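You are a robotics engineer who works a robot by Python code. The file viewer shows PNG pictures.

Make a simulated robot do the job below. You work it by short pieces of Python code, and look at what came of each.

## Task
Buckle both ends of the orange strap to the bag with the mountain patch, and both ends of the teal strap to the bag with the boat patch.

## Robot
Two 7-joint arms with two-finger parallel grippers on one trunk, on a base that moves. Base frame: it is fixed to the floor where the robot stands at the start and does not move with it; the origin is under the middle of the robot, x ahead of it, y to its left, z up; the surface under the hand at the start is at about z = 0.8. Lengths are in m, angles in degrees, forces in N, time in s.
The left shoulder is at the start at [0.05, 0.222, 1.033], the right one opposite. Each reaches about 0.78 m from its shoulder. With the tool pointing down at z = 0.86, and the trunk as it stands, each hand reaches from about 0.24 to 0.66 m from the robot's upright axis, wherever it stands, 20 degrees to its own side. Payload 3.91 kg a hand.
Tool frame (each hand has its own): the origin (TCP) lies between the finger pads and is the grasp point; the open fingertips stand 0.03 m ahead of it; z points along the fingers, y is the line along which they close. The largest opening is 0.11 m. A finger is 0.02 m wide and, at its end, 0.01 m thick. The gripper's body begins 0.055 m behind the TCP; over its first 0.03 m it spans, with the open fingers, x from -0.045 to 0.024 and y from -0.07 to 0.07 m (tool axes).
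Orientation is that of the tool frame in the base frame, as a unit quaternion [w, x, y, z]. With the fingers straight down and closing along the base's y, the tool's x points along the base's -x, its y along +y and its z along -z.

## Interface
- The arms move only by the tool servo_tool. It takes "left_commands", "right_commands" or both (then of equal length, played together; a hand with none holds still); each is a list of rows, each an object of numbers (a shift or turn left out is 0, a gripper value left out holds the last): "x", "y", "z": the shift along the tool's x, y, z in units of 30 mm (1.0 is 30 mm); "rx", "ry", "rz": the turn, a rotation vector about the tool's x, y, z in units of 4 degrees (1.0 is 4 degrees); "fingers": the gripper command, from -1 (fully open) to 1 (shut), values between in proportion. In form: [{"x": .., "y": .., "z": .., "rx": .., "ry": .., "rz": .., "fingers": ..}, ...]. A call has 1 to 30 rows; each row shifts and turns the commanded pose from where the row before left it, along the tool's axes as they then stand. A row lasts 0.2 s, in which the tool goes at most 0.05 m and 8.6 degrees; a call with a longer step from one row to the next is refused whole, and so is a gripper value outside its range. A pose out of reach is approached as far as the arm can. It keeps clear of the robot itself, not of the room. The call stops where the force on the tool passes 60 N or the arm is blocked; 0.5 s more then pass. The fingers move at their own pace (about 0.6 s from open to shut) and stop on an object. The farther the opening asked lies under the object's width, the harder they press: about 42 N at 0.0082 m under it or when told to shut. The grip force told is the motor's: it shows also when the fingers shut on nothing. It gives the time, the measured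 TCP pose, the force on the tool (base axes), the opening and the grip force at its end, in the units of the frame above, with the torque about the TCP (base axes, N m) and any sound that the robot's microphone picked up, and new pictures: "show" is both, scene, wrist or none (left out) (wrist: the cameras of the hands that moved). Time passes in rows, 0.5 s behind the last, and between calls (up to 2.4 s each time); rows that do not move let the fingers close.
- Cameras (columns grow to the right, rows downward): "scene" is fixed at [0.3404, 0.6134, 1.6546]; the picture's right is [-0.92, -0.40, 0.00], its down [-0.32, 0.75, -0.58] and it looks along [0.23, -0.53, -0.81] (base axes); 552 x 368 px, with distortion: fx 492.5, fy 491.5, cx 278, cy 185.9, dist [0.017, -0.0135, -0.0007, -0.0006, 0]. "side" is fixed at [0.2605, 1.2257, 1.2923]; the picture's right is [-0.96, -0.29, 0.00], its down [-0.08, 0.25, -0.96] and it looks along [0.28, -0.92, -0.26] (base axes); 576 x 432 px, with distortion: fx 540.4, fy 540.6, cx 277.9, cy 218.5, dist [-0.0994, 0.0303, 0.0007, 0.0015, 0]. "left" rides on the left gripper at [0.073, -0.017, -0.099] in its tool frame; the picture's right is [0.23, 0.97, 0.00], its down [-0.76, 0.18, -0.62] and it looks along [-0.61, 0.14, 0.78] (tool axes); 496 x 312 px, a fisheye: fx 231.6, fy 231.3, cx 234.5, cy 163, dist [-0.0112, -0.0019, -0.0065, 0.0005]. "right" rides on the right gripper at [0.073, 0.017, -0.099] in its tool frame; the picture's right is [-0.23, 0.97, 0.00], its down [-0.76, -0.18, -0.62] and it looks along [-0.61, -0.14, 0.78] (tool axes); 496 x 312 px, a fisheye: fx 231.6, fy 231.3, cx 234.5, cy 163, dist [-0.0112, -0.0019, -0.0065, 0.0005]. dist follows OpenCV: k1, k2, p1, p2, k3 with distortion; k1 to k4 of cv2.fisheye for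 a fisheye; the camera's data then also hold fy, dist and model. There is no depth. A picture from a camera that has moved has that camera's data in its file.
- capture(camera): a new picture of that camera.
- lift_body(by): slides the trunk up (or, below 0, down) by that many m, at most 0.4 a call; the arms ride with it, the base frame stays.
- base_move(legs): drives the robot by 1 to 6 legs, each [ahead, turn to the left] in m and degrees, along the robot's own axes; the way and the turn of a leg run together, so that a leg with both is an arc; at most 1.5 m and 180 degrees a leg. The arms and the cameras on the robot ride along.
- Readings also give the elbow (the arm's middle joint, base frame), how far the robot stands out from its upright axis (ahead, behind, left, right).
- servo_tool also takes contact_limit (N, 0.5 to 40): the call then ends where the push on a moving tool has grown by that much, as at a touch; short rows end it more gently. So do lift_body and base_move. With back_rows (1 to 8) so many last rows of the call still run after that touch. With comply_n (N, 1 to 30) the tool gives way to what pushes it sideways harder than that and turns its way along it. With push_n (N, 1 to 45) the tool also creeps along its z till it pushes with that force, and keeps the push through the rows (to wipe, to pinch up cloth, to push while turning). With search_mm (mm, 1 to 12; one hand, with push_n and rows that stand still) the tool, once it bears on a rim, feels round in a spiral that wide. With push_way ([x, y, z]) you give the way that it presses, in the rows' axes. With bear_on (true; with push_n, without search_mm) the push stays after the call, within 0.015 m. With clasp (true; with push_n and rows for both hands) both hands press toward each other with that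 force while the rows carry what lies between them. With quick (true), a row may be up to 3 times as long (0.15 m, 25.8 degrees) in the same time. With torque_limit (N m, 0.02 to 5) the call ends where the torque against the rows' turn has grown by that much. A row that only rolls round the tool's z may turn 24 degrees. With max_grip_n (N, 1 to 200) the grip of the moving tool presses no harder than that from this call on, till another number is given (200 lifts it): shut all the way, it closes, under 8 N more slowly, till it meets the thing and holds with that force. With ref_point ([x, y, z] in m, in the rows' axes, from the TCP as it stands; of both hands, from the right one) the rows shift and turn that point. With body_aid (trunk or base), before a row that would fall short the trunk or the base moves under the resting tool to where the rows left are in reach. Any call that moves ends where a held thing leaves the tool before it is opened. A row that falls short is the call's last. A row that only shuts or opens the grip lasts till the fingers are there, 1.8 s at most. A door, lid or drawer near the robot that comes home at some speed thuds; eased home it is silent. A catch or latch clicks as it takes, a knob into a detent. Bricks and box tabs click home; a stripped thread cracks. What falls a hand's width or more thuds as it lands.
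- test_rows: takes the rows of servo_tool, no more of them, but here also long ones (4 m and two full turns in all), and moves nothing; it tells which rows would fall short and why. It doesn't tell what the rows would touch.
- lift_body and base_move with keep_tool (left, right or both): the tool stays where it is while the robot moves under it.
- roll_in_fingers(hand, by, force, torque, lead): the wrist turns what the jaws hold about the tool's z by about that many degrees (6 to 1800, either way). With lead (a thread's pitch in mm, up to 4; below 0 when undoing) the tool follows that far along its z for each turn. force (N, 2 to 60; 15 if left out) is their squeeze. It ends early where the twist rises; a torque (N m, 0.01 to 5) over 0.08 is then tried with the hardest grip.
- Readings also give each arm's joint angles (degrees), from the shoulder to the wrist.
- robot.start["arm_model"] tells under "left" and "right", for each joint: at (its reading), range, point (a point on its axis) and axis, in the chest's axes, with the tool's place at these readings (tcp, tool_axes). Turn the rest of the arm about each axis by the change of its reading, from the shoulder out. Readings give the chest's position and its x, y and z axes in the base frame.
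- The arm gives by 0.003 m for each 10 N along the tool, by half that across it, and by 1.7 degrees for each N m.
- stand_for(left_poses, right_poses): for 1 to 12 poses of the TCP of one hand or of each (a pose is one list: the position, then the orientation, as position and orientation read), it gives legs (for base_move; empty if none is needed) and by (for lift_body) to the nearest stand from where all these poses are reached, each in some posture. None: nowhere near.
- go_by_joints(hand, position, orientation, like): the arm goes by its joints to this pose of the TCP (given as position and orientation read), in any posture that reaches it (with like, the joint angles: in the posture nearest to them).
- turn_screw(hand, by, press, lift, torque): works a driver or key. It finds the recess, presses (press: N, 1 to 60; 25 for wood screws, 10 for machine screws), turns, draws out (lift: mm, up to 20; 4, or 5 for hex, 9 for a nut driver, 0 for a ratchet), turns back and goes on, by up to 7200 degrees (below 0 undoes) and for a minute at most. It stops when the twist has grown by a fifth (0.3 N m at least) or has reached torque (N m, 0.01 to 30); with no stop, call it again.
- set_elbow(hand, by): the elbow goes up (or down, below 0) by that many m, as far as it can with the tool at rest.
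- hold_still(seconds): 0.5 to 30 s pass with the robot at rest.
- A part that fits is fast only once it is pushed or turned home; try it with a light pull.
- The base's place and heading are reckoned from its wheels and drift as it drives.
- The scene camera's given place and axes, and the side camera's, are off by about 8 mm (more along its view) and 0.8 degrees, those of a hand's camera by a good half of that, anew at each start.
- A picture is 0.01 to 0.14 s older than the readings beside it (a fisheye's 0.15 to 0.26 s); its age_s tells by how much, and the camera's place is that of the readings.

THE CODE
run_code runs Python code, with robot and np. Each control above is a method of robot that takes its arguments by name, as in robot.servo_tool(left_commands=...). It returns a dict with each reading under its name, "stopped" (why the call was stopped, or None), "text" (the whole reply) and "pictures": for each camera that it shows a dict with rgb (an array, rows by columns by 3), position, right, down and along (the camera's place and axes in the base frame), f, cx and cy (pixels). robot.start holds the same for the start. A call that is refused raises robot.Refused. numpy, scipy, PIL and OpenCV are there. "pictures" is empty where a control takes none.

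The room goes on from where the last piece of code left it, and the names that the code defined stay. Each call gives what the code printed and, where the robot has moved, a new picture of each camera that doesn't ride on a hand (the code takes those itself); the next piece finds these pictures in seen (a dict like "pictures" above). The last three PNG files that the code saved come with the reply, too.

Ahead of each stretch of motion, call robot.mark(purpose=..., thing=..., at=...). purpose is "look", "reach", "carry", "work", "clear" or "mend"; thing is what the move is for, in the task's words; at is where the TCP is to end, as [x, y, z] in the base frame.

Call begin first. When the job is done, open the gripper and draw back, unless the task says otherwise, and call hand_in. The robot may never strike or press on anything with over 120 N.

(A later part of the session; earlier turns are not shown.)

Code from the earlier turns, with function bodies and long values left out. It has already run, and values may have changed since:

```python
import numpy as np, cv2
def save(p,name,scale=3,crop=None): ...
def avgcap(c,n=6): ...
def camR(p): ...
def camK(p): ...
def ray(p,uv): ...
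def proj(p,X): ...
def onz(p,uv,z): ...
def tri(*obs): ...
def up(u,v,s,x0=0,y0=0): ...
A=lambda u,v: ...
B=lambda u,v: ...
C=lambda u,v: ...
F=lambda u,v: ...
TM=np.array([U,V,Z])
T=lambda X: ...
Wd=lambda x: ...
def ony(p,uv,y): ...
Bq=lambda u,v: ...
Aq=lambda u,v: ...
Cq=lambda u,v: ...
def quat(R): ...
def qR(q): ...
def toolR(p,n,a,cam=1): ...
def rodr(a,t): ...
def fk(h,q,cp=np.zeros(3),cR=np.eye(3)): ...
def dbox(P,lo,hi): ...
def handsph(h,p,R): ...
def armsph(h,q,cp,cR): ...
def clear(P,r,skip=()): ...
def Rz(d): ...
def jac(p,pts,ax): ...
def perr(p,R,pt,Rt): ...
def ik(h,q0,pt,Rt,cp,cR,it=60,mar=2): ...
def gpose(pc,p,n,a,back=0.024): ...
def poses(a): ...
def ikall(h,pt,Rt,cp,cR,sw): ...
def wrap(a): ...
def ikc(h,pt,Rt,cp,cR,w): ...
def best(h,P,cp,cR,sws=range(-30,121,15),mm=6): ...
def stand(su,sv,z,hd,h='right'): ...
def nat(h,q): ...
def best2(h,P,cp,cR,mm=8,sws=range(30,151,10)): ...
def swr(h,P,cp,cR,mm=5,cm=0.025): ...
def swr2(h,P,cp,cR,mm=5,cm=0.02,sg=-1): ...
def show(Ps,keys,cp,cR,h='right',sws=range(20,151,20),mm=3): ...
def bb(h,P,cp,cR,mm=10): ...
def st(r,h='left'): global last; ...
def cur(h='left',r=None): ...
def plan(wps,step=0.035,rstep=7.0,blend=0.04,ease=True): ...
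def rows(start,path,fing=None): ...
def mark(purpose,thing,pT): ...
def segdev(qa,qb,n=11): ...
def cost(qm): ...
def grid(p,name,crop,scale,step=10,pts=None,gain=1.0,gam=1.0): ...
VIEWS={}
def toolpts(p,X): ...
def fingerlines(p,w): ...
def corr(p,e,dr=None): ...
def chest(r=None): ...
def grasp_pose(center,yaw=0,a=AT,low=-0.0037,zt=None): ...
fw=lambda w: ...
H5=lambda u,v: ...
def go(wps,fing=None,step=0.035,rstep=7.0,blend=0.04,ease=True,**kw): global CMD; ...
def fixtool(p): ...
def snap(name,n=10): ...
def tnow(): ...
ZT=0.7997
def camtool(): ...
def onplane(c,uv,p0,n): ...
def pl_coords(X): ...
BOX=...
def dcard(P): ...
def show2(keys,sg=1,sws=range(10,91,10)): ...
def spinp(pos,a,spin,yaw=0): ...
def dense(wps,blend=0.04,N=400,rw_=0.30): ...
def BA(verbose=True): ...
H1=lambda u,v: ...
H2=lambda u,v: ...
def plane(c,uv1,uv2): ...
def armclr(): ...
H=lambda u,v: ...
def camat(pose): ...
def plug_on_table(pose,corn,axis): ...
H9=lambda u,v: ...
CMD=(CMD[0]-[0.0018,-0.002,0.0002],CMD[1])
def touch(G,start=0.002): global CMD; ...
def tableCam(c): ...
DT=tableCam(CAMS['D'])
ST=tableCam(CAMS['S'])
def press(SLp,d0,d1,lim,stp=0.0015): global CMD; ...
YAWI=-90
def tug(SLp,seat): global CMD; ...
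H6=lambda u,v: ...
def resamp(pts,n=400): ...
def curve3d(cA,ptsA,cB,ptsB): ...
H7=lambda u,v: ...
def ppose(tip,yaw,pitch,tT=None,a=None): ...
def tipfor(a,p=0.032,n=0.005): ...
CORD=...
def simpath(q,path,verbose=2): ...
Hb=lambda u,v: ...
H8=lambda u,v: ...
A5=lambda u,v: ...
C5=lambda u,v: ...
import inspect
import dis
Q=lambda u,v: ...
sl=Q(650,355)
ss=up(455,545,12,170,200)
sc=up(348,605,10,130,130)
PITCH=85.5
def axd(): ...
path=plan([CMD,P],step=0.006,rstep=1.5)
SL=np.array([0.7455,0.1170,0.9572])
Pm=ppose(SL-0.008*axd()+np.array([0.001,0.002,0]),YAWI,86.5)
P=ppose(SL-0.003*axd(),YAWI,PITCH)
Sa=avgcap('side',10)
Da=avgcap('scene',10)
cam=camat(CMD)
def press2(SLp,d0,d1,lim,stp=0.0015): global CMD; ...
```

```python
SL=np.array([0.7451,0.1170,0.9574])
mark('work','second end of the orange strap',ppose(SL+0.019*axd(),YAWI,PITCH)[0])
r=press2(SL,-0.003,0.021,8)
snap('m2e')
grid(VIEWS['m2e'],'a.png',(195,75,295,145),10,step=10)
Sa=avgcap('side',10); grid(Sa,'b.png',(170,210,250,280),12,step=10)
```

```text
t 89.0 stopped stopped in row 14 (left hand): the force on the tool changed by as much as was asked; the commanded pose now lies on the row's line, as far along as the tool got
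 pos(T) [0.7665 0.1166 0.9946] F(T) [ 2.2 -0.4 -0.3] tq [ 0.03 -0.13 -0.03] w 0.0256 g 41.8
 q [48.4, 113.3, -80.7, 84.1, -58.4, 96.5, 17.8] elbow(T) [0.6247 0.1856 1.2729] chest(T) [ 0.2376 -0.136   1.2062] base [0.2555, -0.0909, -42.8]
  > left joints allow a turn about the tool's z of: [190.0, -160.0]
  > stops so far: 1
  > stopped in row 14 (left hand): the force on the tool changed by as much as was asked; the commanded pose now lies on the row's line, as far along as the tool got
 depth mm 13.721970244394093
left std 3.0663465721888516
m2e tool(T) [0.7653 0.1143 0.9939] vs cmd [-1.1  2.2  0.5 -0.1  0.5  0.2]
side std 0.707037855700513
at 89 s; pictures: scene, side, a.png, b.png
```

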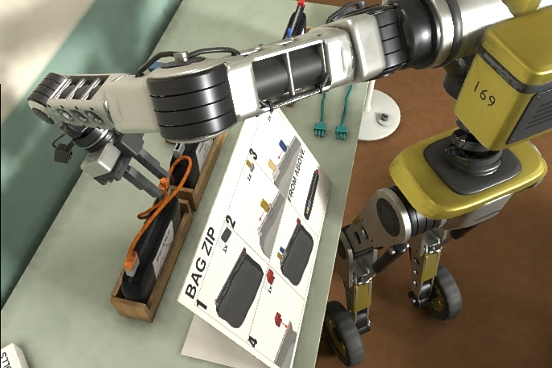

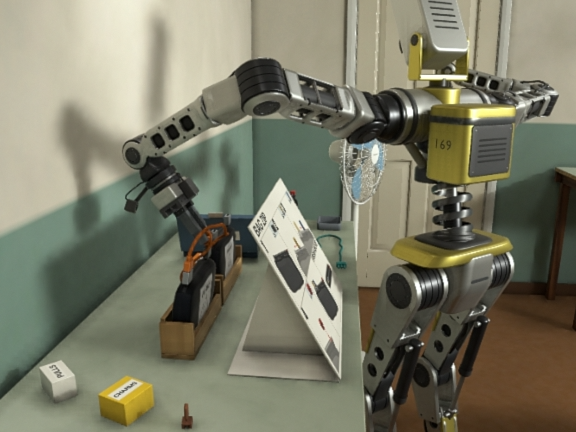

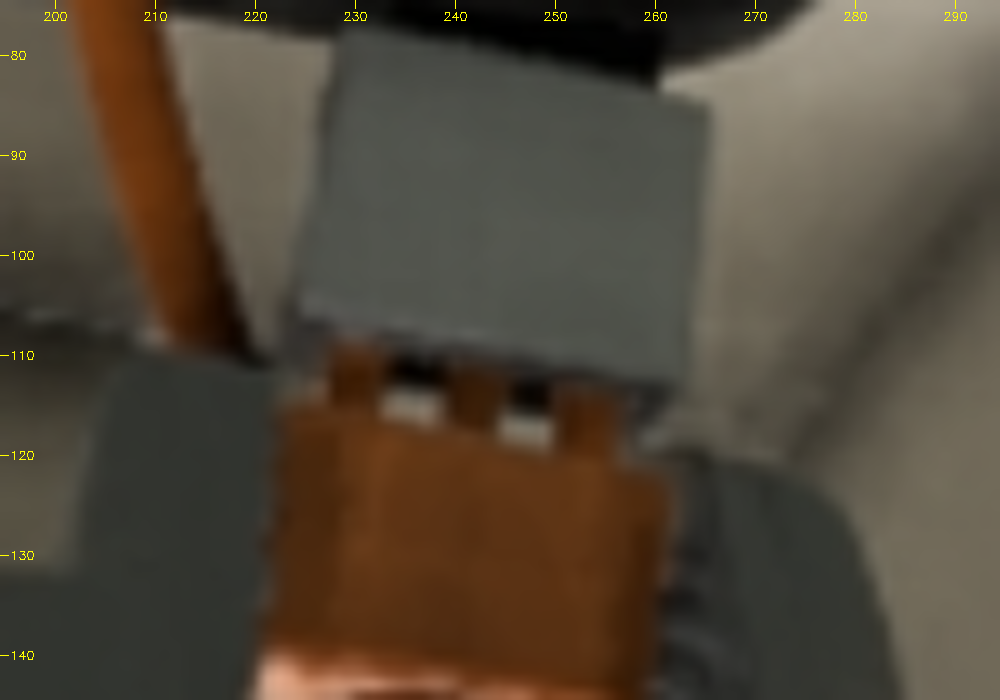

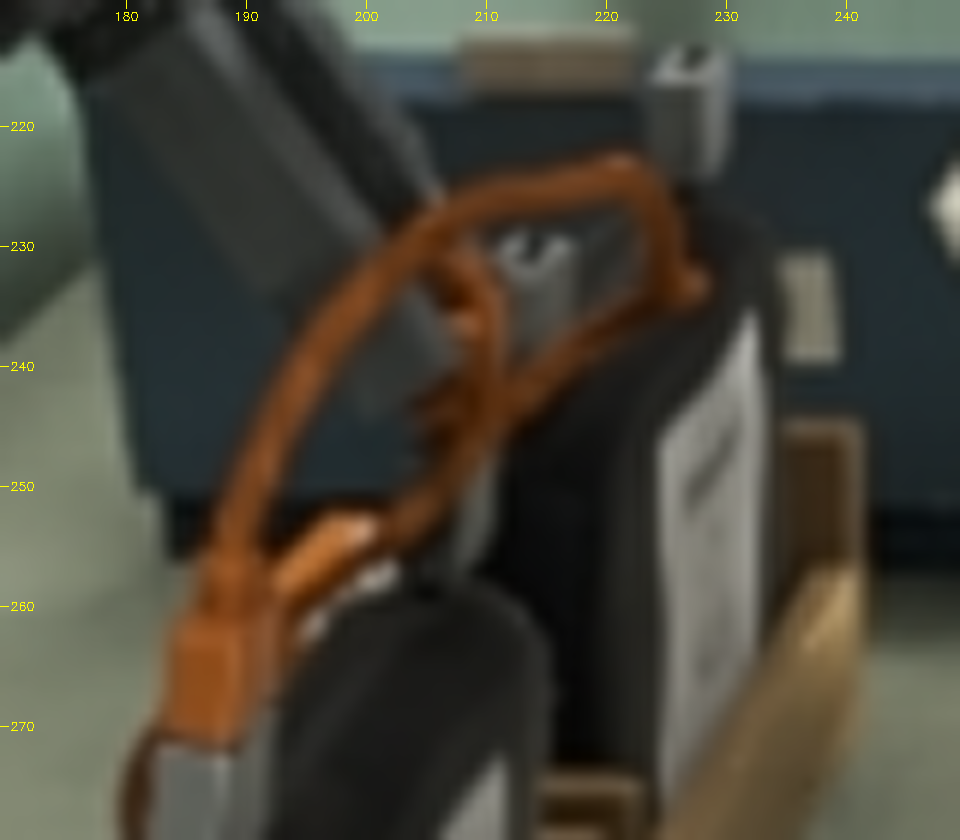

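```python
r=press2(SL,0.0137,0.027,25)
print(r['text'][:1500])
snap('m2f')
grid(VIEWS['m2f'],'a.png',(195,75,295,145),10,step=10)
Sa=avgcap('side',10); grid(Sa,'b.png',(170,210,250,280),12,step=10)
```

```text
t 91.1 stopped None
 pos(T) [0.7669 0.1163 0.9894] F(T) [ 1.8  0.5 18.4] tq [ 0.04  0.15 -0.01] w 0.0256 g 41.7
 q [48.1, 112.2, -81.6, 83.0, -58.1, 96.0, 17.2] elbow(T) [0.6289 0.1862 1.2724] chest(T) [ 0.2363 -0.1357  1.2061] base [0.2555, -0.0909, -42.8]
  > left joints allow a turn about the tool's z of: [190.0, -160.0]
  > heard: snap
  > stops so far: 1
 depth mm 18.941887892920604
time_s: 91.1
left_position: [0.7355, 0.2464, 0.9894]
left_orientation: [0.024, 0.949, 0.081, -0.304]
left_wrist_force: [1.7, 0.8, 18.4]
left_torque: [0.01, 0.15, -0.01]
left_width: 0.0256
left_grip_force: 41.7
left_joint angles: [48.1, 112.2, -81.6, 83.0, -58.1, 96.0, 17.2]
left_elbow: [0.5875, 0.2916, 1.2724]
right_position: [0.2661, -0.5363, 1.1203]
right_orientation: [0.0, 0.366, 0.931, 0.002]
right_wrist_force: [-0.3, 0.1, -0.2]
right_torque: [-0.02, 0.02, 0.01]
right_width: 0.11
right_grip_force: 0.1
right_joint angles: [115.0, 81.1, -93.3, 127.5, -73.6, 104.5, -131.6]
right_elbow: [-0.0095, -0.5438, 1.2357]
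left joints allow a turn about the tool's z of: [190.0, -160.0]
trunk travel left (down, up): [-0.448, 0.035]
robot x, y, heading: [0.2555, -0.0909, -42.8]
stands out: [0.357, 0.293, 0.718, 0.578]
chest position: [0.2561, -0.0931, 1.2061]
chest axes: [[0.7331, -0.6801, 0.0003], [0.6801, 0.7331, 0.0017], [-0.0014, -0.001, 1.0]]
heard: snap
stops so far: 1
left std 2.2434700705948245
m2f tool(T) [0.7656 0.1154 0.9884] vs cmd [-0.4  1.2 -7.2 -0.1  0.1  0. ]
side std 0.7066549786181879
at 91 s; pictures: scene, side, a.png, b.png
```

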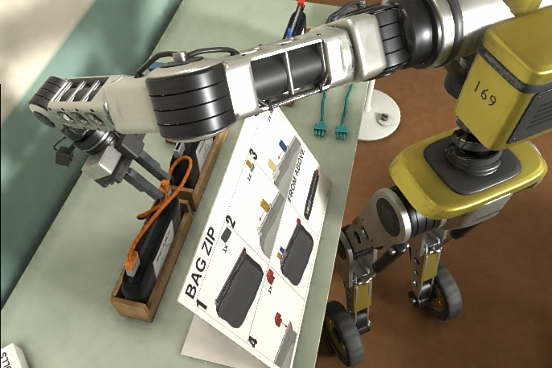

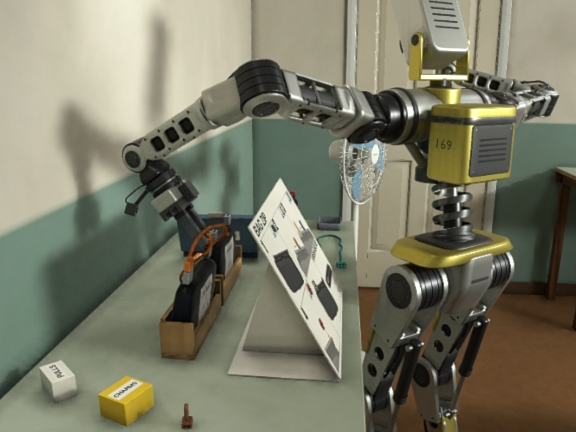

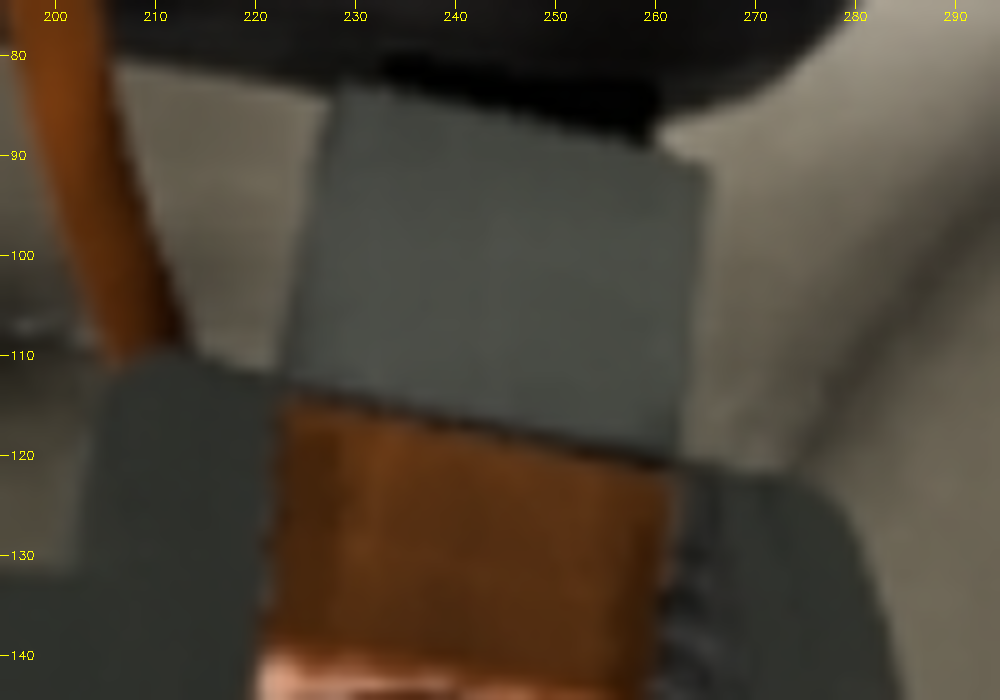

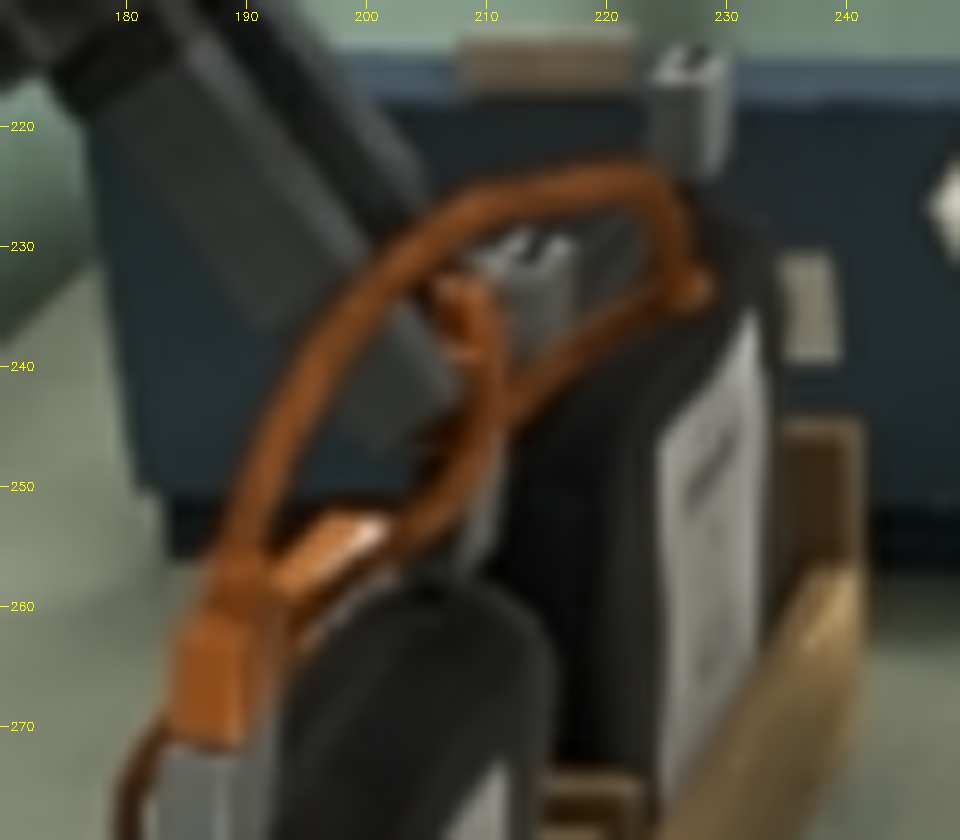

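```python
def tug2(SLp,seat):
    global CMD
    path=[ppose(SLp+d*axd(),YAWI,PITCH) for d in [seat+0.004,seat,seat-0.0015,seat-0.003,seat-0.003,seat-0.003]]
    r=robot.servo_tool(left_commands=rows(CMD,path)); st(r); CMD=path[-1]
    p=T(np.array(r['left_position']))
    print(' depth mm',(p-ppose(SLp,YAWI,PITCH)[0])@axd()*1000)
    return r
r=tug2(SL,0.019)
snap('m2g')
grid(VIEWS['m2g'],'a.png',(195,75,295,145),10,step=10)
```

```text
t 92.5 stopped None
 pos(T) [0.7666 0.1159 0.9908] F(T) [ 2.2  1.6 -6. ] tq [ 0.04 -0.22 -0.07] w 0.0256 g 42.2
 q [48.0, 113.3, -81.1, 84.4, -58.4, 95.4, 17.6] elbow(T) [0.627  0.1861 1.2783] chest(T) [ 0.2381 -0.1347  1.2051] base [0.2555, -0.0909, -42.8]
  > left joints allow a turn about the tool's z of: [190.0, -160.0]
  > stops so far: 1
 depth mm 17.525349707614623
left std 3.3428695478458748
m2g tool(T) [0.765  0.1164 0.9895] vs cmd [-0.6  0.2  2.7 -0.1  0.8  0.4]
at 93 s; pictures: scene, side, a.png
```

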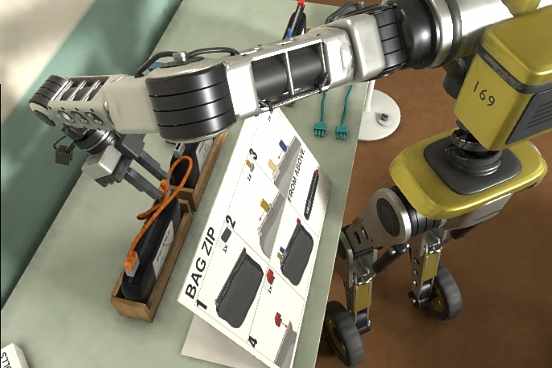

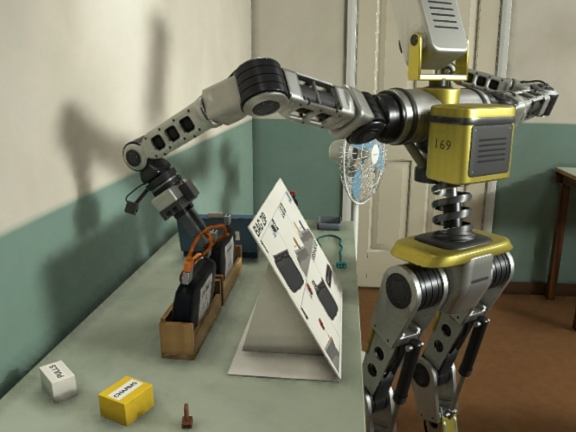

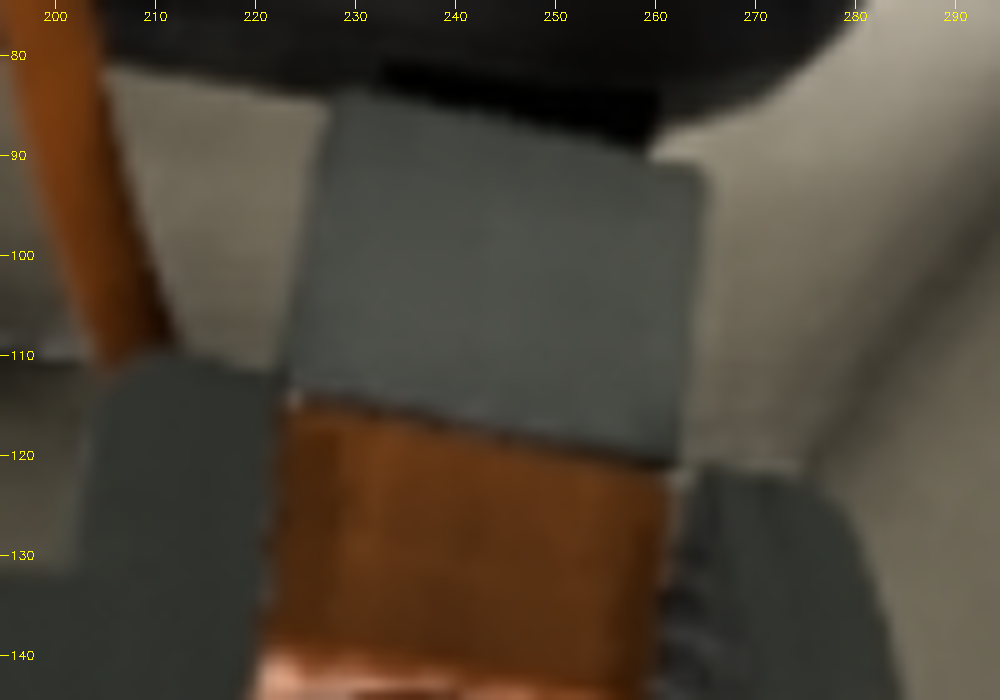

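```python
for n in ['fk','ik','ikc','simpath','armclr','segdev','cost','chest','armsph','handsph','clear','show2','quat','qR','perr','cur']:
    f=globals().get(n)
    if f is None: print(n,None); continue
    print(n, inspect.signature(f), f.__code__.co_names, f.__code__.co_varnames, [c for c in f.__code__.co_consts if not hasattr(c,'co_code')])
print(BOX)
am=robot.start['arm_model']['left']; print(am)
print(chest())
```

```text
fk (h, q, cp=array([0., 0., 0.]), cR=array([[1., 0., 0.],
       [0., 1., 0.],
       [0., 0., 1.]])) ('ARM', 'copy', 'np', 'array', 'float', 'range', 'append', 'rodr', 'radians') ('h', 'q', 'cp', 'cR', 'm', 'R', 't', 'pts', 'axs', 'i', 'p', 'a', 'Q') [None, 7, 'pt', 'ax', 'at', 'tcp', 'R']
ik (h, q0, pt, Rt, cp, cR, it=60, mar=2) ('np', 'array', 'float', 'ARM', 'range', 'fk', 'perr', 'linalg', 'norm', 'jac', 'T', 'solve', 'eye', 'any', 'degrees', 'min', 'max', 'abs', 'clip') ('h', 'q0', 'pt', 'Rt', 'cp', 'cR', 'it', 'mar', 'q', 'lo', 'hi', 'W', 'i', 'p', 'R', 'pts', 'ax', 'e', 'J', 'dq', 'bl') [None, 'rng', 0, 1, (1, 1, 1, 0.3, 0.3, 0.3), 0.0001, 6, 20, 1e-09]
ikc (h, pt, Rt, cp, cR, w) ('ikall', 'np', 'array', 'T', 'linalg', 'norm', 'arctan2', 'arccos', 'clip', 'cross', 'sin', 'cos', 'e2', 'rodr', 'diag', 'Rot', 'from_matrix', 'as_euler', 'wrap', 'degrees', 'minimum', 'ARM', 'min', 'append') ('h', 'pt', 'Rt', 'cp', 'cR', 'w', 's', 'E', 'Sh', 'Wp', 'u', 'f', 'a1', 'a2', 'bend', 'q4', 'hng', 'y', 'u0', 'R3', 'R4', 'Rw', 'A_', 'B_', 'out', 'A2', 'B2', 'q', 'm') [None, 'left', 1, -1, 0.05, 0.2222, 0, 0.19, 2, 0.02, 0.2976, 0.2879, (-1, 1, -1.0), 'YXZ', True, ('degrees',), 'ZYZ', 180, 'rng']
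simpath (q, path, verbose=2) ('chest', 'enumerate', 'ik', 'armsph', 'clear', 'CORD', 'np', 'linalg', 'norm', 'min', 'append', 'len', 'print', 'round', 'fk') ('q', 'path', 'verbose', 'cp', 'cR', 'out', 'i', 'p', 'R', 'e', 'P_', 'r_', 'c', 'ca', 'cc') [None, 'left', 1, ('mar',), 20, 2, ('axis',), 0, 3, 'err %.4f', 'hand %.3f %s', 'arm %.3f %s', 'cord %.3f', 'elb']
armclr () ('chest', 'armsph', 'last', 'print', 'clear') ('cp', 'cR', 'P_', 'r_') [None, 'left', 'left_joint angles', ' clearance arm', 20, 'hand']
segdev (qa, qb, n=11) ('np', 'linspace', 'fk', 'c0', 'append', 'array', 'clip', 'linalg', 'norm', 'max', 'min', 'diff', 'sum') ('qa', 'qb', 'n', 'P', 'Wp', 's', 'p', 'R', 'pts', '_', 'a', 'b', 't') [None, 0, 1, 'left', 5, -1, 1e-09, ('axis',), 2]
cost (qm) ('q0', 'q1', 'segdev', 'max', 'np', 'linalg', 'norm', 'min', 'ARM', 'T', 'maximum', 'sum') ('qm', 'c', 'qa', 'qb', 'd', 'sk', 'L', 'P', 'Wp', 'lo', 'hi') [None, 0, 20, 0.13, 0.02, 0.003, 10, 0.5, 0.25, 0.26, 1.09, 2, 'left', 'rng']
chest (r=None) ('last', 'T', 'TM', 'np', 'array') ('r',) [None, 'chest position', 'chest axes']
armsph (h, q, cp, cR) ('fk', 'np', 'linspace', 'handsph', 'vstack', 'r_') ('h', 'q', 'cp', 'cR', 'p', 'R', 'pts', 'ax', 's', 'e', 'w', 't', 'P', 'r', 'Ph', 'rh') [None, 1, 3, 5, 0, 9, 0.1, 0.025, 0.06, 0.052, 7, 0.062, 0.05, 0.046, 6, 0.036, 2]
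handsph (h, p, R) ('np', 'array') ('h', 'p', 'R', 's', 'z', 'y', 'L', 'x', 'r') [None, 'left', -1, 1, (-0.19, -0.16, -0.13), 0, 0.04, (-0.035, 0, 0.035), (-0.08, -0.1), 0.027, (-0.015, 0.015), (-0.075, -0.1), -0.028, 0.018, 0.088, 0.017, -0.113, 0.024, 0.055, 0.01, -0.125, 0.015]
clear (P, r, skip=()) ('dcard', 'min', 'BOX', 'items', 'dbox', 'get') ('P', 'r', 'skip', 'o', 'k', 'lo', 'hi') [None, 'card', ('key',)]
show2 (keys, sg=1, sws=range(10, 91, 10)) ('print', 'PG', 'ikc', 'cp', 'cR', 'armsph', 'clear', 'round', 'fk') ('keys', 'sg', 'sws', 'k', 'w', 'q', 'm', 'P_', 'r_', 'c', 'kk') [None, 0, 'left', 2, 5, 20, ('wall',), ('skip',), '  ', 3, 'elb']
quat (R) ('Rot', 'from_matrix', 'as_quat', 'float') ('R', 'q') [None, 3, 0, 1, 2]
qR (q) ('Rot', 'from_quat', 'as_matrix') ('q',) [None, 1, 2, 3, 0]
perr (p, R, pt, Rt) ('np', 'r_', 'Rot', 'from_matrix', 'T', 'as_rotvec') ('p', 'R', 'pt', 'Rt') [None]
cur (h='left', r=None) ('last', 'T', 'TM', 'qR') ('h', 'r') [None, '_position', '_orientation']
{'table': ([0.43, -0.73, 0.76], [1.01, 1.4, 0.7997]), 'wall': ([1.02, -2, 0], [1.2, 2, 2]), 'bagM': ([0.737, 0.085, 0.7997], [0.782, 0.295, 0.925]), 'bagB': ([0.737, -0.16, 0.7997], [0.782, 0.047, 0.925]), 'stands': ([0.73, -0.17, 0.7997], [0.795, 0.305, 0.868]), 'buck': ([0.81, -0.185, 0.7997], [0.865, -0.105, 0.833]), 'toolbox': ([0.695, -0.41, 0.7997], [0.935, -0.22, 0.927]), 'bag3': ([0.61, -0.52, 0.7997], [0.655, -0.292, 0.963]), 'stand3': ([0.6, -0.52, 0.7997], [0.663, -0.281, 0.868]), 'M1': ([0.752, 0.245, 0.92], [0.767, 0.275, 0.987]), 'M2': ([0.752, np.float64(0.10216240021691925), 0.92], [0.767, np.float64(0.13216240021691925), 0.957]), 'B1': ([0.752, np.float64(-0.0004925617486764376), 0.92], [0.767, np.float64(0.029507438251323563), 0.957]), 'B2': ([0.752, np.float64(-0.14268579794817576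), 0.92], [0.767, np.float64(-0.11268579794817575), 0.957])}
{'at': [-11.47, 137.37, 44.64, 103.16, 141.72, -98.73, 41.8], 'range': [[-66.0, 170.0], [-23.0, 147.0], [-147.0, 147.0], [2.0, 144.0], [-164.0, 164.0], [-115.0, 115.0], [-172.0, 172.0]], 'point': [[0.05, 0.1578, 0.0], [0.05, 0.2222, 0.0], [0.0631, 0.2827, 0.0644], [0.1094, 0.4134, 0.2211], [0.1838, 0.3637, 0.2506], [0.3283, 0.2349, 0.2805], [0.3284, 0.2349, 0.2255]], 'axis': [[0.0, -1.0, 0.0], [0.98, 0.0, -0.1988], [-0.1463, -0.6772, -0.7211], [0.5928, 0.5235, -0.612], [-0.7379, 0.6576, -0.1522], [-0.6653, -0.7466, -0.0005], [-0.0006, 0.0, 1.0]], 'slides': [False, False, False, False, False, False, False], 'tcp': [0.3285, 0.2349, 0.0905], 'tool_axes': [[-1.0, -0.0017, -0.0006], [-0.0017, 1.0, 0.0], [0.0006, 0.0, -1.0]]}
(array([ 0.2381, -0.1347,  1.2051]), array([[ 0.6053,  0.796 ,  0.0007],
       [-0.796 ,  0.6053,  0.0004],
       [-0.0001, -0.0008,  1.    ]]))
at 93 s; pictures: none, as the robot has not moved
```

```python
for k,v in VIEWS.items():
    p,R=v['tool']
    print(k,T(p), np.round((TM.T@R if False else R)[:,2],2), v['w'])
Da=avgcap('scene',10); Sa=avgcap('side',10)
grid(Da,'a.png',(280,0,400,150),6,step=20)
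save(VIEWS['t1pre'],'b.png',scale=2)
save(VIEWS['o2pre'],'c.png',scale=2)
```

```text
hover [ 0.5162 -0.2872  1.0887] [-0.08  0.5  -0.86] 0.11
t1pre [ 0.518  -0.2457  0.8846] [-0.13  0.75 -0.64] 0.0418
t1low [ 0.5249 -0.2468  0.8301] [-0.17  0.75 -0.64] 0.0377
t1touch [ 0.521  -0.246   0.8282] [-0.17  0.75 -0.64] 0.0377
t1touch2 [ 0.5213 -0.246   0.8283] [-0.17  0.75 -0.64] 0.0377
t1grip [ 0.5213 -0.2461  0.8283] [-0.17  0.75 -0.64] 0.0256
o1hov [0.8767 0.0078 0.9632] [-0.12  0.66 -0.74] 0.0379
o1pre [0.8801 0.0915 0.8552] [-0.33  0.69 -0.64] 0.0379
o1touch [0.8793 0.0996 0.8267] [-0.32  0.69 -0.64] 0.0379
o1grip [0.8793 0.0997 0.8267] [-0.32  0.69 -0.64] 0.0256
m1a [0.863  0.1381 0.9352] [-0.1   0.28 -0.95] 0.0
o1pre2 [0.8777 0.0997 0.8493] [-0.34  0.69 -0.64] 0.0379
o1touch2 [0.8791 0.1007 0.8273] [-0.33  0.69 -0.64] 0.0379
o1grip2 [0.8791 0.1008 0.8273] [-0.33  0.69 -0.64] 0.0257
o1lift [0.8795 0.0987 0.848 ] [-0.33  0.69 -0.64] 0.0257
m1b [0.8415 0.1736 0.9912] [ 0.   -0.07 -1.  ] 0.0257
m1c [0.7802 0.259  1.0324] [-0.63 -0.1  -0.77] 0.0257
m1d [0.7806 0.2575 1.011 ] [-0.63 -0.11 -0.77] 0.0257
m1e [0.7815 0.258  0.9942] [-0.63 -0.11 -0.77] 0.0257
m1f [0.7808 0.2577 0.9885] [-0.64 -0.11 -0.76] 0.0257
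m1g [0.7817 0.2569 0.9917] [-0.63 -0.11 -0.77] 0.0257
o2pre [0.9104 0.2029 0.8735] [ 0.23  0.14 -0.96] 0.0414
o2low [0.9145 0.1979 0.8323] [ 0.23  0.14 -0.96] 0.0375
o2turn [0.9244 0.2363 0.8323] [ 0.03  0.26 -0.97] 0.0317
o2tilt [0.9204 0.2247 0.8307] [ 0.07  0.77 -0.64] 0.0336
o2grip [0.9205 0.2245 0.8269] [ 0.07  0.76 -0.64] 0.0336
m2a [0.8313 0.1435 1.0294] [-0.46 -0.22 -0.86] 0.0256
m2b [0.7728 0.1264 1.0169] [-0.63 -0.1  -0.77] 0.0256
m2c [0.7728 0.1264 1.0169] [-0.63 -0.1  -0.77] 0.0256
m2d [0.7627 0.1159 1.0097] [-0.57 -0.09 -0.82] 0.0256
m2e [0.7653 0.1143 0.9939] [-0.57 -0.09 -0.82] 0.0256
m2f [0.7656 0.1154 0.9884] [-0.57 -0.1  -0.82] 0.0256
m2g [0.765  0.1164 0.9895] [-0.56 -0.09 -0.82] 0.0256
scene std 0.7279319202158046
side std 0.7068121299485746
at 93 s; pictures: a.png, b.png, c.png
```

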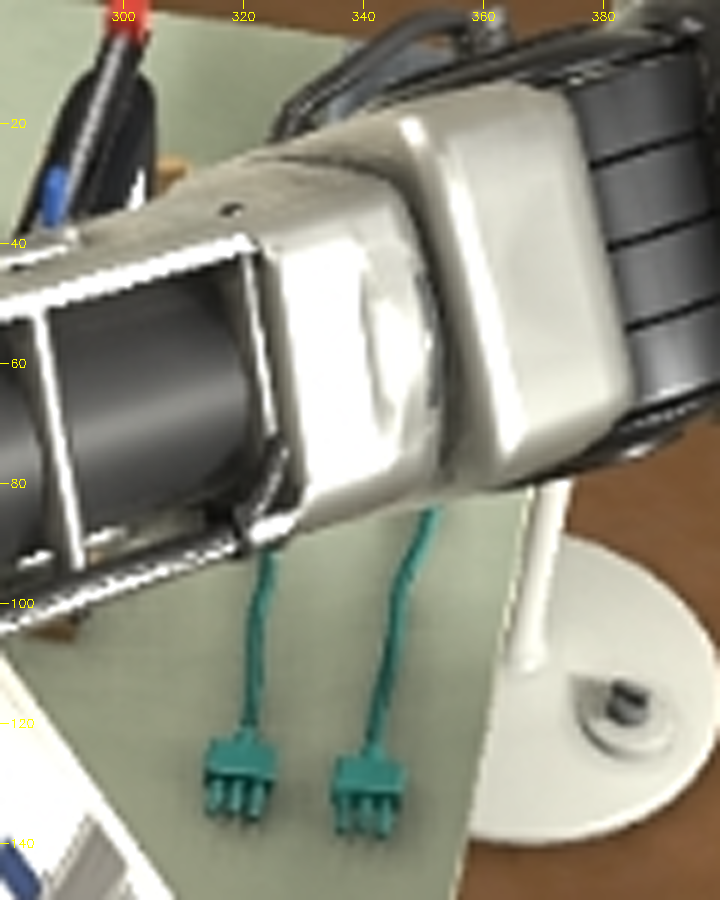

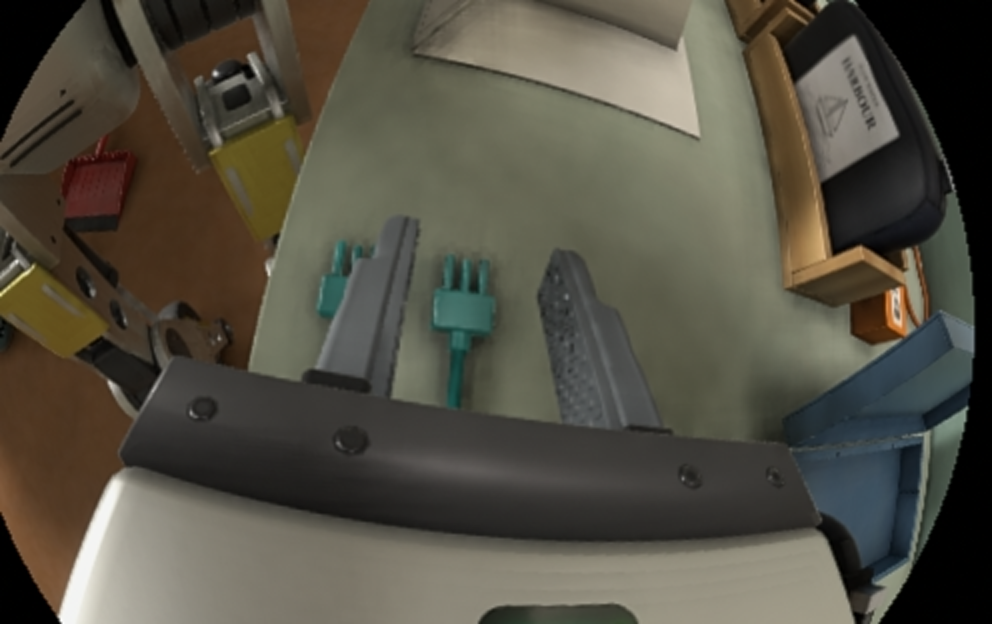

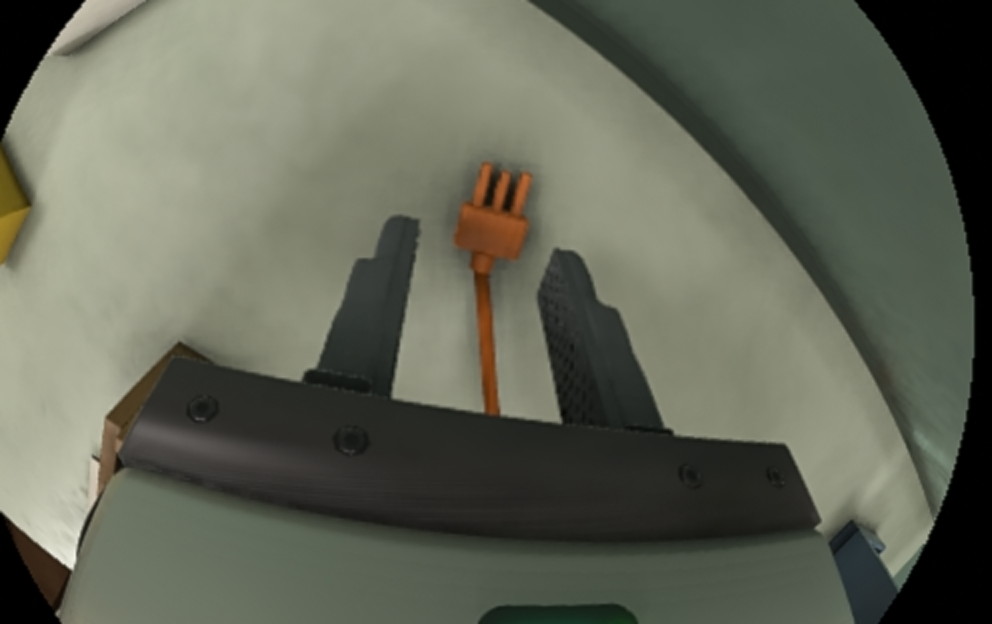

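```python
import time
S0=robot.start['pictures']['scene']
save(S0,'a.png',scale=2)
save(VIEWS['hover'],'b.png',scale=2)
save(VIEWS['o1hov'],'c.png',scale=2)
print(CORD)
```

```text
[[0.759  0.26   0.985 ]
 [0.759  0.2571 0.9916]
 [0.759  0.2541 0.9982]
 [0.7588 0.2506 1.0044]
 [0.7582 0.2455 1.0095]
 [0.7575 0.2404 1.0146]
 [0.7569 0.2352 1.0198]
 [0.7563 0.2301 1.0249]
 [0.7556 0.225  1.03  ]
 [0.755  0.2199 1.035 ]
 [0.7552 0.2128 1.0362]
 [0.7555 0.2056 1.0373]
 [0.7557 0.1985 1.0385]
 [0.7559 0.1913 1.0396]
 [0.7564 0.1841 1.0399]
 [0.757  0.1769 1.0397]
 [0.7577 0.1697 1.0394]
 [0.7583 0.1625 1.0392]
 [0.7589 0.1552 1.039 ]
 [0.7594 0.1484 1.037 ]
 [0.7599 0.1416 1.0346]
 [0.7604 0.1348 1.0321]
 [0.7609 0.1279 1.0297]
 [0.7615 0.1213 1.0268]
 [0.7622 0.1148 1.0237]
 [0.7629 0.1083 1.0206]
 [0.7635 0.1018 1.0175]
 [0.7642 0.0953 1.0144]
 [0.7649 0.0887 1.0114]
 [0.765  0.0818 1.0093]
 [0.765  0.0748 1.0073]
 [0.765  0.0679 1.0054]
 [0.765  0.0609 1.0035]
 [0.765  0.0539 1.0015]
 [0.7651 0.0486 0.9969]
 [0.7652 0.044  0.9913]
 [0.7654 0.0394 0.9857]
 [0.7655 0.0348 0.9802]
 [0.7657 0.0302 0.9746]
 [0.7658 0.0256 0.969 ]
 [0.7659 0.021  0.9634]
 [0.7672 0.0192 0.957 ]
 [0.7694 0.0197 0.9501]
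 [0.7716 0.0201 0.9432]
 [0.7737 0.0205 0.9363]
 [0.7759 0.021  0.9294]
 [0.7776 0.0273 0.9271]
 [0.7794 0.034  0.925 ]
 [0.7812 0.0408 0.923 ]
 [0.7829 0.0475 0.9209]
 [0.7847 0.0542 0.9189]
 [0.7865 0.0609 0.9168]
 [0.7884 0.0676 0.9147]
 [0.7908 0.0735 0.9116]
 [0.7937 0.079  0.9079]
 [0.7966 0.0845 0.9041]
 [0.7994 0.09   0.9004]
 [0.8024 0.0954 0.8965]
 [0.806  0.0995 0.8918]
 [0.8097 0.1036 0.8871]
 [0.8133 0.1077 0.8823]
 [0.817  0.1118 0.8776]
 [0.8206 0.1165 0.8735]
 [0.824  0.122  0.8703]
 [0.8275 0.1274 0.867 ]
 [0.8309 0.1329 0.8638]
 [0.8344 0.1384 0.8605]
 [0.8384 0.1432 0.857 ]
 [0.8429 0.1475 0.8533]
 [0.8474 0.1518 0.8496]
 [0.852  0.156  0.8459]
 [0.8566 0.1603 0.8422]
 [0.8612 0.1645 0.8386]
 [0.8658 0.1687 0.835 ]
 [0.8705 0.173  0.8313]
 [0.8751 0.1772 0.8277]
 [0.88   0.1805 0.8236]
 [0.885  0.1837 0.8194]
 [0.89   0.1868 0.8152]
 [0.895  0.19   0.811 ]]
at 93 s; pictures: a.png, b.png, c.png
```

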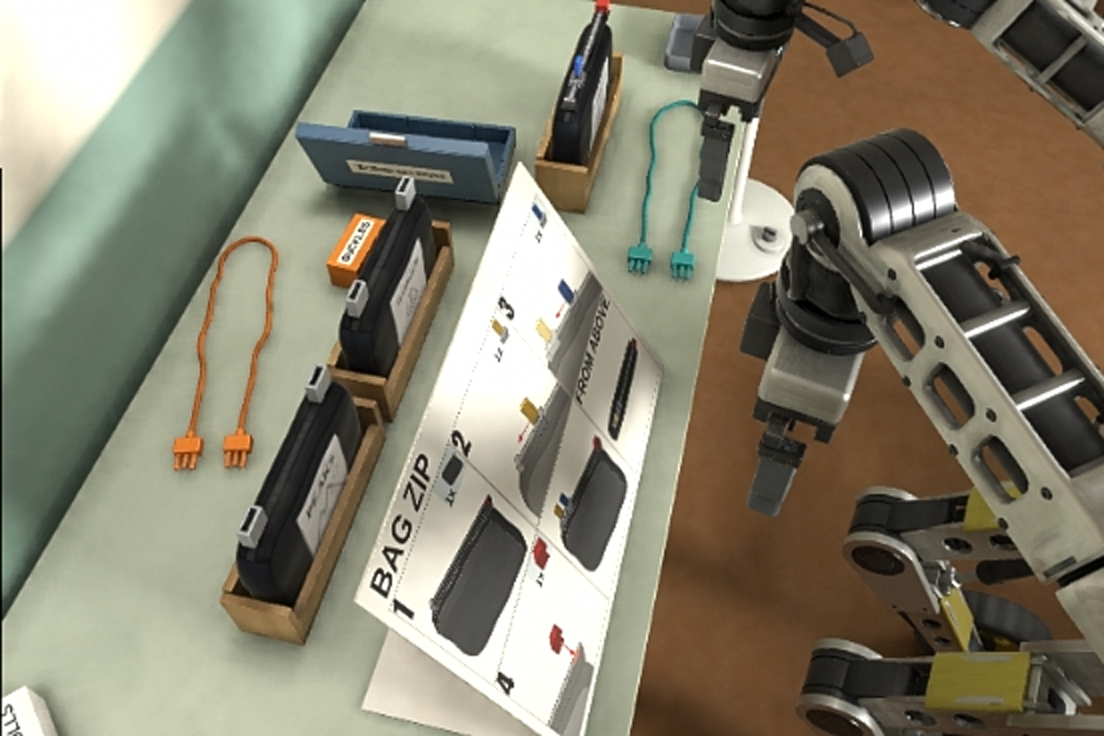

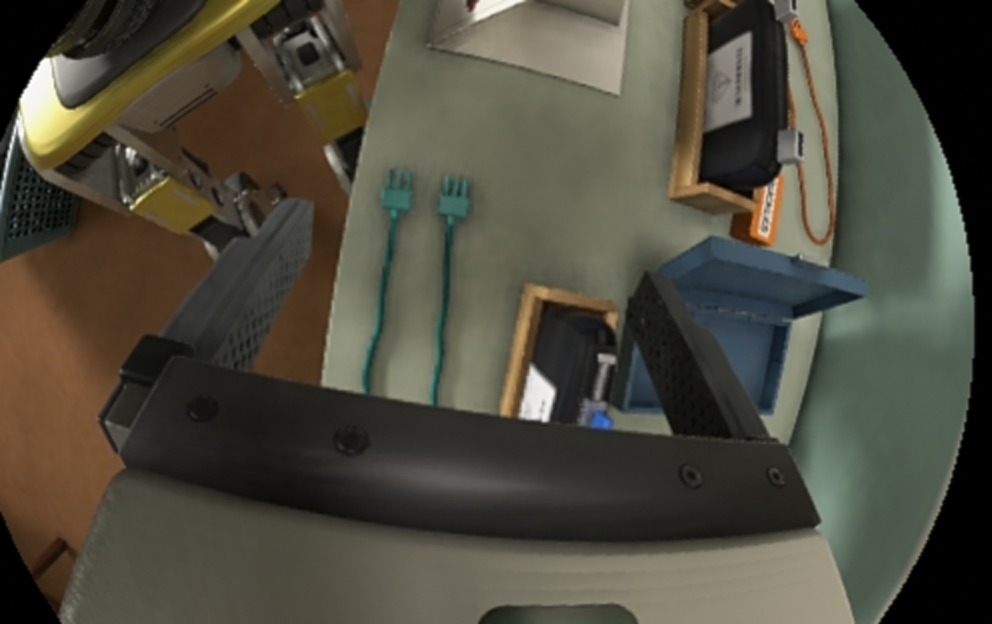

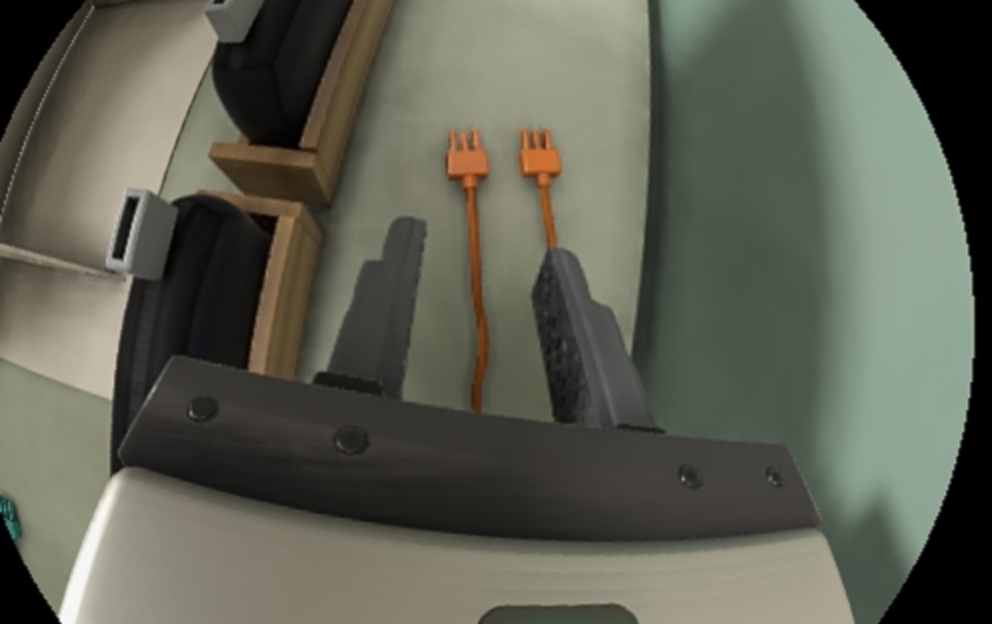

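```python
from scipy.spatial.transform import Rotation as Rot
from scipy.interpolate import splprep, splev
def trace(px):
    return np.array([onz(ST,((u+.5)/2-.5,(v+.5)/2-.5),ZT+0.0025) for u,v in px])
org=trace([(240,430),(246,400),(255,357),(267,327),(267,290),(275,255),(265,241),(248,238),(225,252),(213,287),(208,320),(201,340),(203,372),(196,405),(191,433)])
print(np.round(org,3)); print(np.linalg.norm(np.diff(org,axis=0),axis=1).sum())
tl=trace([(641,243),(644,210),(648,178),(654,160),(652,128),(660,110),(678,103),(697,107)])
print(np.round(tl,3))
def ushape(pa,pb,Lleg,N):
    # pa,pb tails ; legs go along -d
    w=pb-pa; r=np.linalg.norm(w)/2; w=w/np.linalg.norm(w); d=np.cross([0,0,1],w); 
    if d[1]>0: d=-d
    L=2*Lleg+np.pi*r; out=[]
    for s in np.linspace(0,L,N+1):
        if s<Lleg: out.append(pa+d*s)
        elif s<Lleg+np.pi*r:
            t=(s-Lleg)/r; out.append(pa+d*Lleg+w*r*(1-np.cos(t))+d*r*np.sin(t))
        else: out.append(pb+d*(L-s))
    return np.array(out)
OB=[([0.43,-0.73,0.0],[1.01,1.4,ZT]),([1.02,-2,0],[1.3,2,2]),([0.737,0.085,0.7],[0.782,0.295,0.925]),([0.737,-0.16,0.7],[0.782,0.047,0.925]),
    ([0.73,-0.17,0.7],[0.795,0.305,0.86]),([0.81,-0.185,0.7],[0.865,-0.105,0.833]),([0.695,-0.41,0.7],[0.935,-0.24,0.87]),([0.695,-0.25,0.7],[0.935,-0.22,0.927]),
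    ([0.61,-0.52,0.7],[0.655,-0.292,0.95]),([0.6,-0.52,0.7],[0.663,-0.281,0.868]),
    ([0.752,0.0,0.9],[0.767,0.03,0.957]),([0.752,-0.143,0.9],[0.767,-0.113,0.957]),([0.752,0.102,0.9],[0.767,0.132,0.957]),
    ([0.47,-0.076,0.7],[0.66,0.344,0.84]),([0.52,-0.076,0.7],[0.65,0.344,0.91]),([0.56,-0.076,0.7],[0.64,0.344,0.98]),([0.6,-0.076,0.7],[0.63,0.344,1.06])]
OLO=np.array([o[0] for o in OB]); OHI=np.array([o[1] for o in OB])
def sdf(P):
    c=(OLO+OHI)/2; h=(OHI-OLO)/2
    d=P[:,None,:]-c[None]; q=np.abs(d)-h[None]
    o=np.maximum(q,0); no=np.linalg.norm(o,axis=2); ins=np.minimum(q.max(2),0); D=no+ins
    k=D.argmin(1); i=np.arange(len(P)); qq=q[i,k]; oo=o[i,k]; dd=np.sign(d[i,k])
    n=np.where(no[i,k][:,None]>0,oo/np.maximum(no[i,k],1e-12)[:,None],np.eye(3)[qq.argmax(1)])*dd
    return D[i,k],n
def skew(v):
    S=np.zeros(v.shape[:-1]+(3,3)); S[...,0,1]=-v[...,2];S[...,0,2]=v[...,1];S[...,1,0]=v[...,2];S[...,1,2]=-v[...,0];S[...,2,0]=-v[...,1];S[...,2,1]=v[...,0]; return S
def rodsim(X,dirB,traj,stiffA,stiffB,lg=0.1,mp=0.15,mu=0.8,kt=0.7,its=25):
    # unit: weight per length =1 ; X rest nodes from held plug; dirB prong direction of other plug ; traj list of (p0,R0)
    N=len(X)-1; d=np.diff(X,axis=0); l=np.linalg.norm(d,axis=1); t=d/l[:,None]; EI=lg**3; h=l.mean()
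    side=np.cross([0,0,1],dirB)
    pl=np.array([dirB*a+side*b+np.array([0,0,c]) for a in (0.008,0.04) for b in (-0.012,0.012) for c in (-0.0025,0.0025)])
    K=np.array([EI/h*(np.eye(3)+(kt-1)*np.outer(a,a)) for a in np.vstack([t,t[-1:]])]) # joints 0..N
    K[0]*=(2 if stiffA else 1e-4); K[N]*=(2 if stiffB else 1e-3)
    R=np.tile(np.eye(3),(N+1,1,1)); W=np.r_[np.full(N,h),np.full(8,mp/8)]; rad=0.0025; kc=W.mean()/1e-4
    def pts(p0,R):
        dv=np.einsum('nij,nj->ni',R[:N],d); P=p0+np.cumsum(dv,0); pv=pl@R[N].T
        return np.vstack([P,P[-1]+pv]),dv,pv
    def jr(R0,R):
        Rp=np.concatenate([R0[None],R[:-1]]); return Rot.from_matrix(np.einsum('nji,njk->nik',Rp,R)).as_rotvec(),Rp
    Pp,_,_=pts(X[0],R); fn=W.copy(); hist=[]; M=N+8; tri_=np.tril(np.ones((N,N)))
    for p0,R0 in traj:
        Dp,npv=sdf(Pp)
        def E(R):
            P,dv,pv=pts(p0,R); r,Rp=jr(R0,R); D,n=sdf(P); pen=np.maximum(rad-D,0)
            s=P-Pp; s=s-npv*(s*npv).sum(1)[:,None]; sn=np.sqrt((s*s).sum(1)+1e-8)
            return .5*np.einsum('ni,nij,nj',r,K,r)+W@P[:,2]+.5*kc*pen@pen+mu*fn@sn+.5*0.5*(W*((P-Pp)**2).sum(1)).sum(),(P,dv,pv,r,Rp,n,pen,s,sn)
        e,aux=E(R); lam=1e-3
        for it in range(its):
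            P,dv,pv,r,Rp,n,pen,s,sn=aux
            J=np.zeros((M,3,N+1,3)); Sd=-skew(dv)
            J[:N,:,:N,:]=np.einsum('ij,jab->iajb',tri_,Sd); J[N:,:,:N,:]=J[N-1,:,:N,:]; J[N:,:,N,:]=-skew(pv)
            J=J.reshape(M,3,-1)
            gP=np.outer(W,[0,0,1])-kc*pen[:,None]*n+(mu*fn/sn)[:,None]*s+0.5*W[:,None]*(P-Pp)
            Hp=kc*(pen>0)[:,None,None]*np.einsum('ni,nj->nij',n,n)+(mu*fn/sn)[:,None,None]*(np.eye(3)-np.einsum('ni,nj->nij',npv,npv))+0.5*W[:,None,None]*np.eye(3)
            Jf=J.reshape(M*3,-1); g=Jf.T@gP.ravel(); Hh=Jf.T@(Hp@J).reshape(M*3,-1)
            Sr=skew(r); Ji=(np.eye(3)-.5*Sr+Sr@Sr/12)@Rp.transpose(0,2,1)
            tq=np.einsum('nji,njk,nk->ni',Ji,K,r); Kw=Ji.transpose(0,2,1)@K@Ji
            g=g+(tq-np.vstack([tq[1:],np.zeros(3)])).ravel()
            for j in range(N+1):
                a=slice(3*j,3*j+3); Hh[a,a]+=Kw[j]
                if j>0: b=slice(3*j-3,3*j); Hh[b,b]+=Kw[j]; Hh[a,b]-=Kw[j]; Hh[b,a]-=Kw[j]
            dx=-np.linalg.solve(Hh+lam*np.eye(len(g)),g); al=min(1,0.3/np.abs(dx).max())
            ok=False
            for ls in range(8):
                Rn=Rot.from_rotvec((al*dx).reshape(-1,3)).as_matrix()@R; en,an=E(Rn)
                if en<e: ok=True;break
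                al*=.35
            if not ok: break
            de=e-en; R,e,aux=Rn,en,an
            if de<1e-9: break
        Pp=aux[0]; fn=0.5*fn+0.5*kc*aux[6]; hist.append((np.vstack([p0,Pp[:N]]),Pp[N:].mean(0),R[N]@dirB,R[N][:,2]))
    return hist
def plugtraj(keys,yaw0,step=0.004):
    # keys: (tip,yaw,pitch)
    out=[]; Rb=ppose([0,0,0],yaw0,0)[1]; d0=np.array([-np.sin(np.radians(yaw0)),np.cos(np.radians(yaw0)),0])
    for a,b in zip(keys[:-1],keys[1:]):
        n=int(max(np.linalg.norm(np.subtract(b[0],a[0]))/step,abs(b[1]-a[1])/2,abs(b[2]-a[2])/2,1))
        for s in np.linspace(0,1,n+1)[1:]:
            tip=np.array(a[0])*(1-s)+np.array(b[0])*s; R=ppose(tip,a[1]+(b[1]-a[1])*s,a[2]+(b[2]-a[2])*s)[1]@Rb.T
            out.append((tip-R@d0*0.044,R))
    return out
```

```text
[[ 0.879  0.104  0.802]
 [ 0.889  0.068  0.802]
 [ 0.902  0.013  0.802]
 [ 0.905 -0.028  0.802]
 [ 0.926 -0.078  0.802]
 [ 0.938 -0.13   0.802]
 [ 0.958 -0.149  0.802]
 [ 0.98  -0.148  0.802]
 [ 0.997 -0.122  0.802]
 [ 0.988 -0.069  0.802]
 [ 0.973 -0.023  0.802]
 [ 0.968  0.005  0.802]
 [ 0.948  0.044  0.802]
 [ 0.937  0.085  0.802]
 [ 0.927  0.118  0.802]]
0.5743563599301613
[[ 0.524 -0.246  0.802]
 [ 0.53  -0.301  0.802]
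 [ 0.535 -0.356  0.802]
 [ 0.534 -0.39   0.802]
 [ 0.547 -0.449  0.802]
 [ 0.542 -0.486  0.802]
 [ 0.522 -0.505  0.802]
 [ 0.496 -0.503  0.802]]
at 93 s; pictures: none, as the robot has not moved
```

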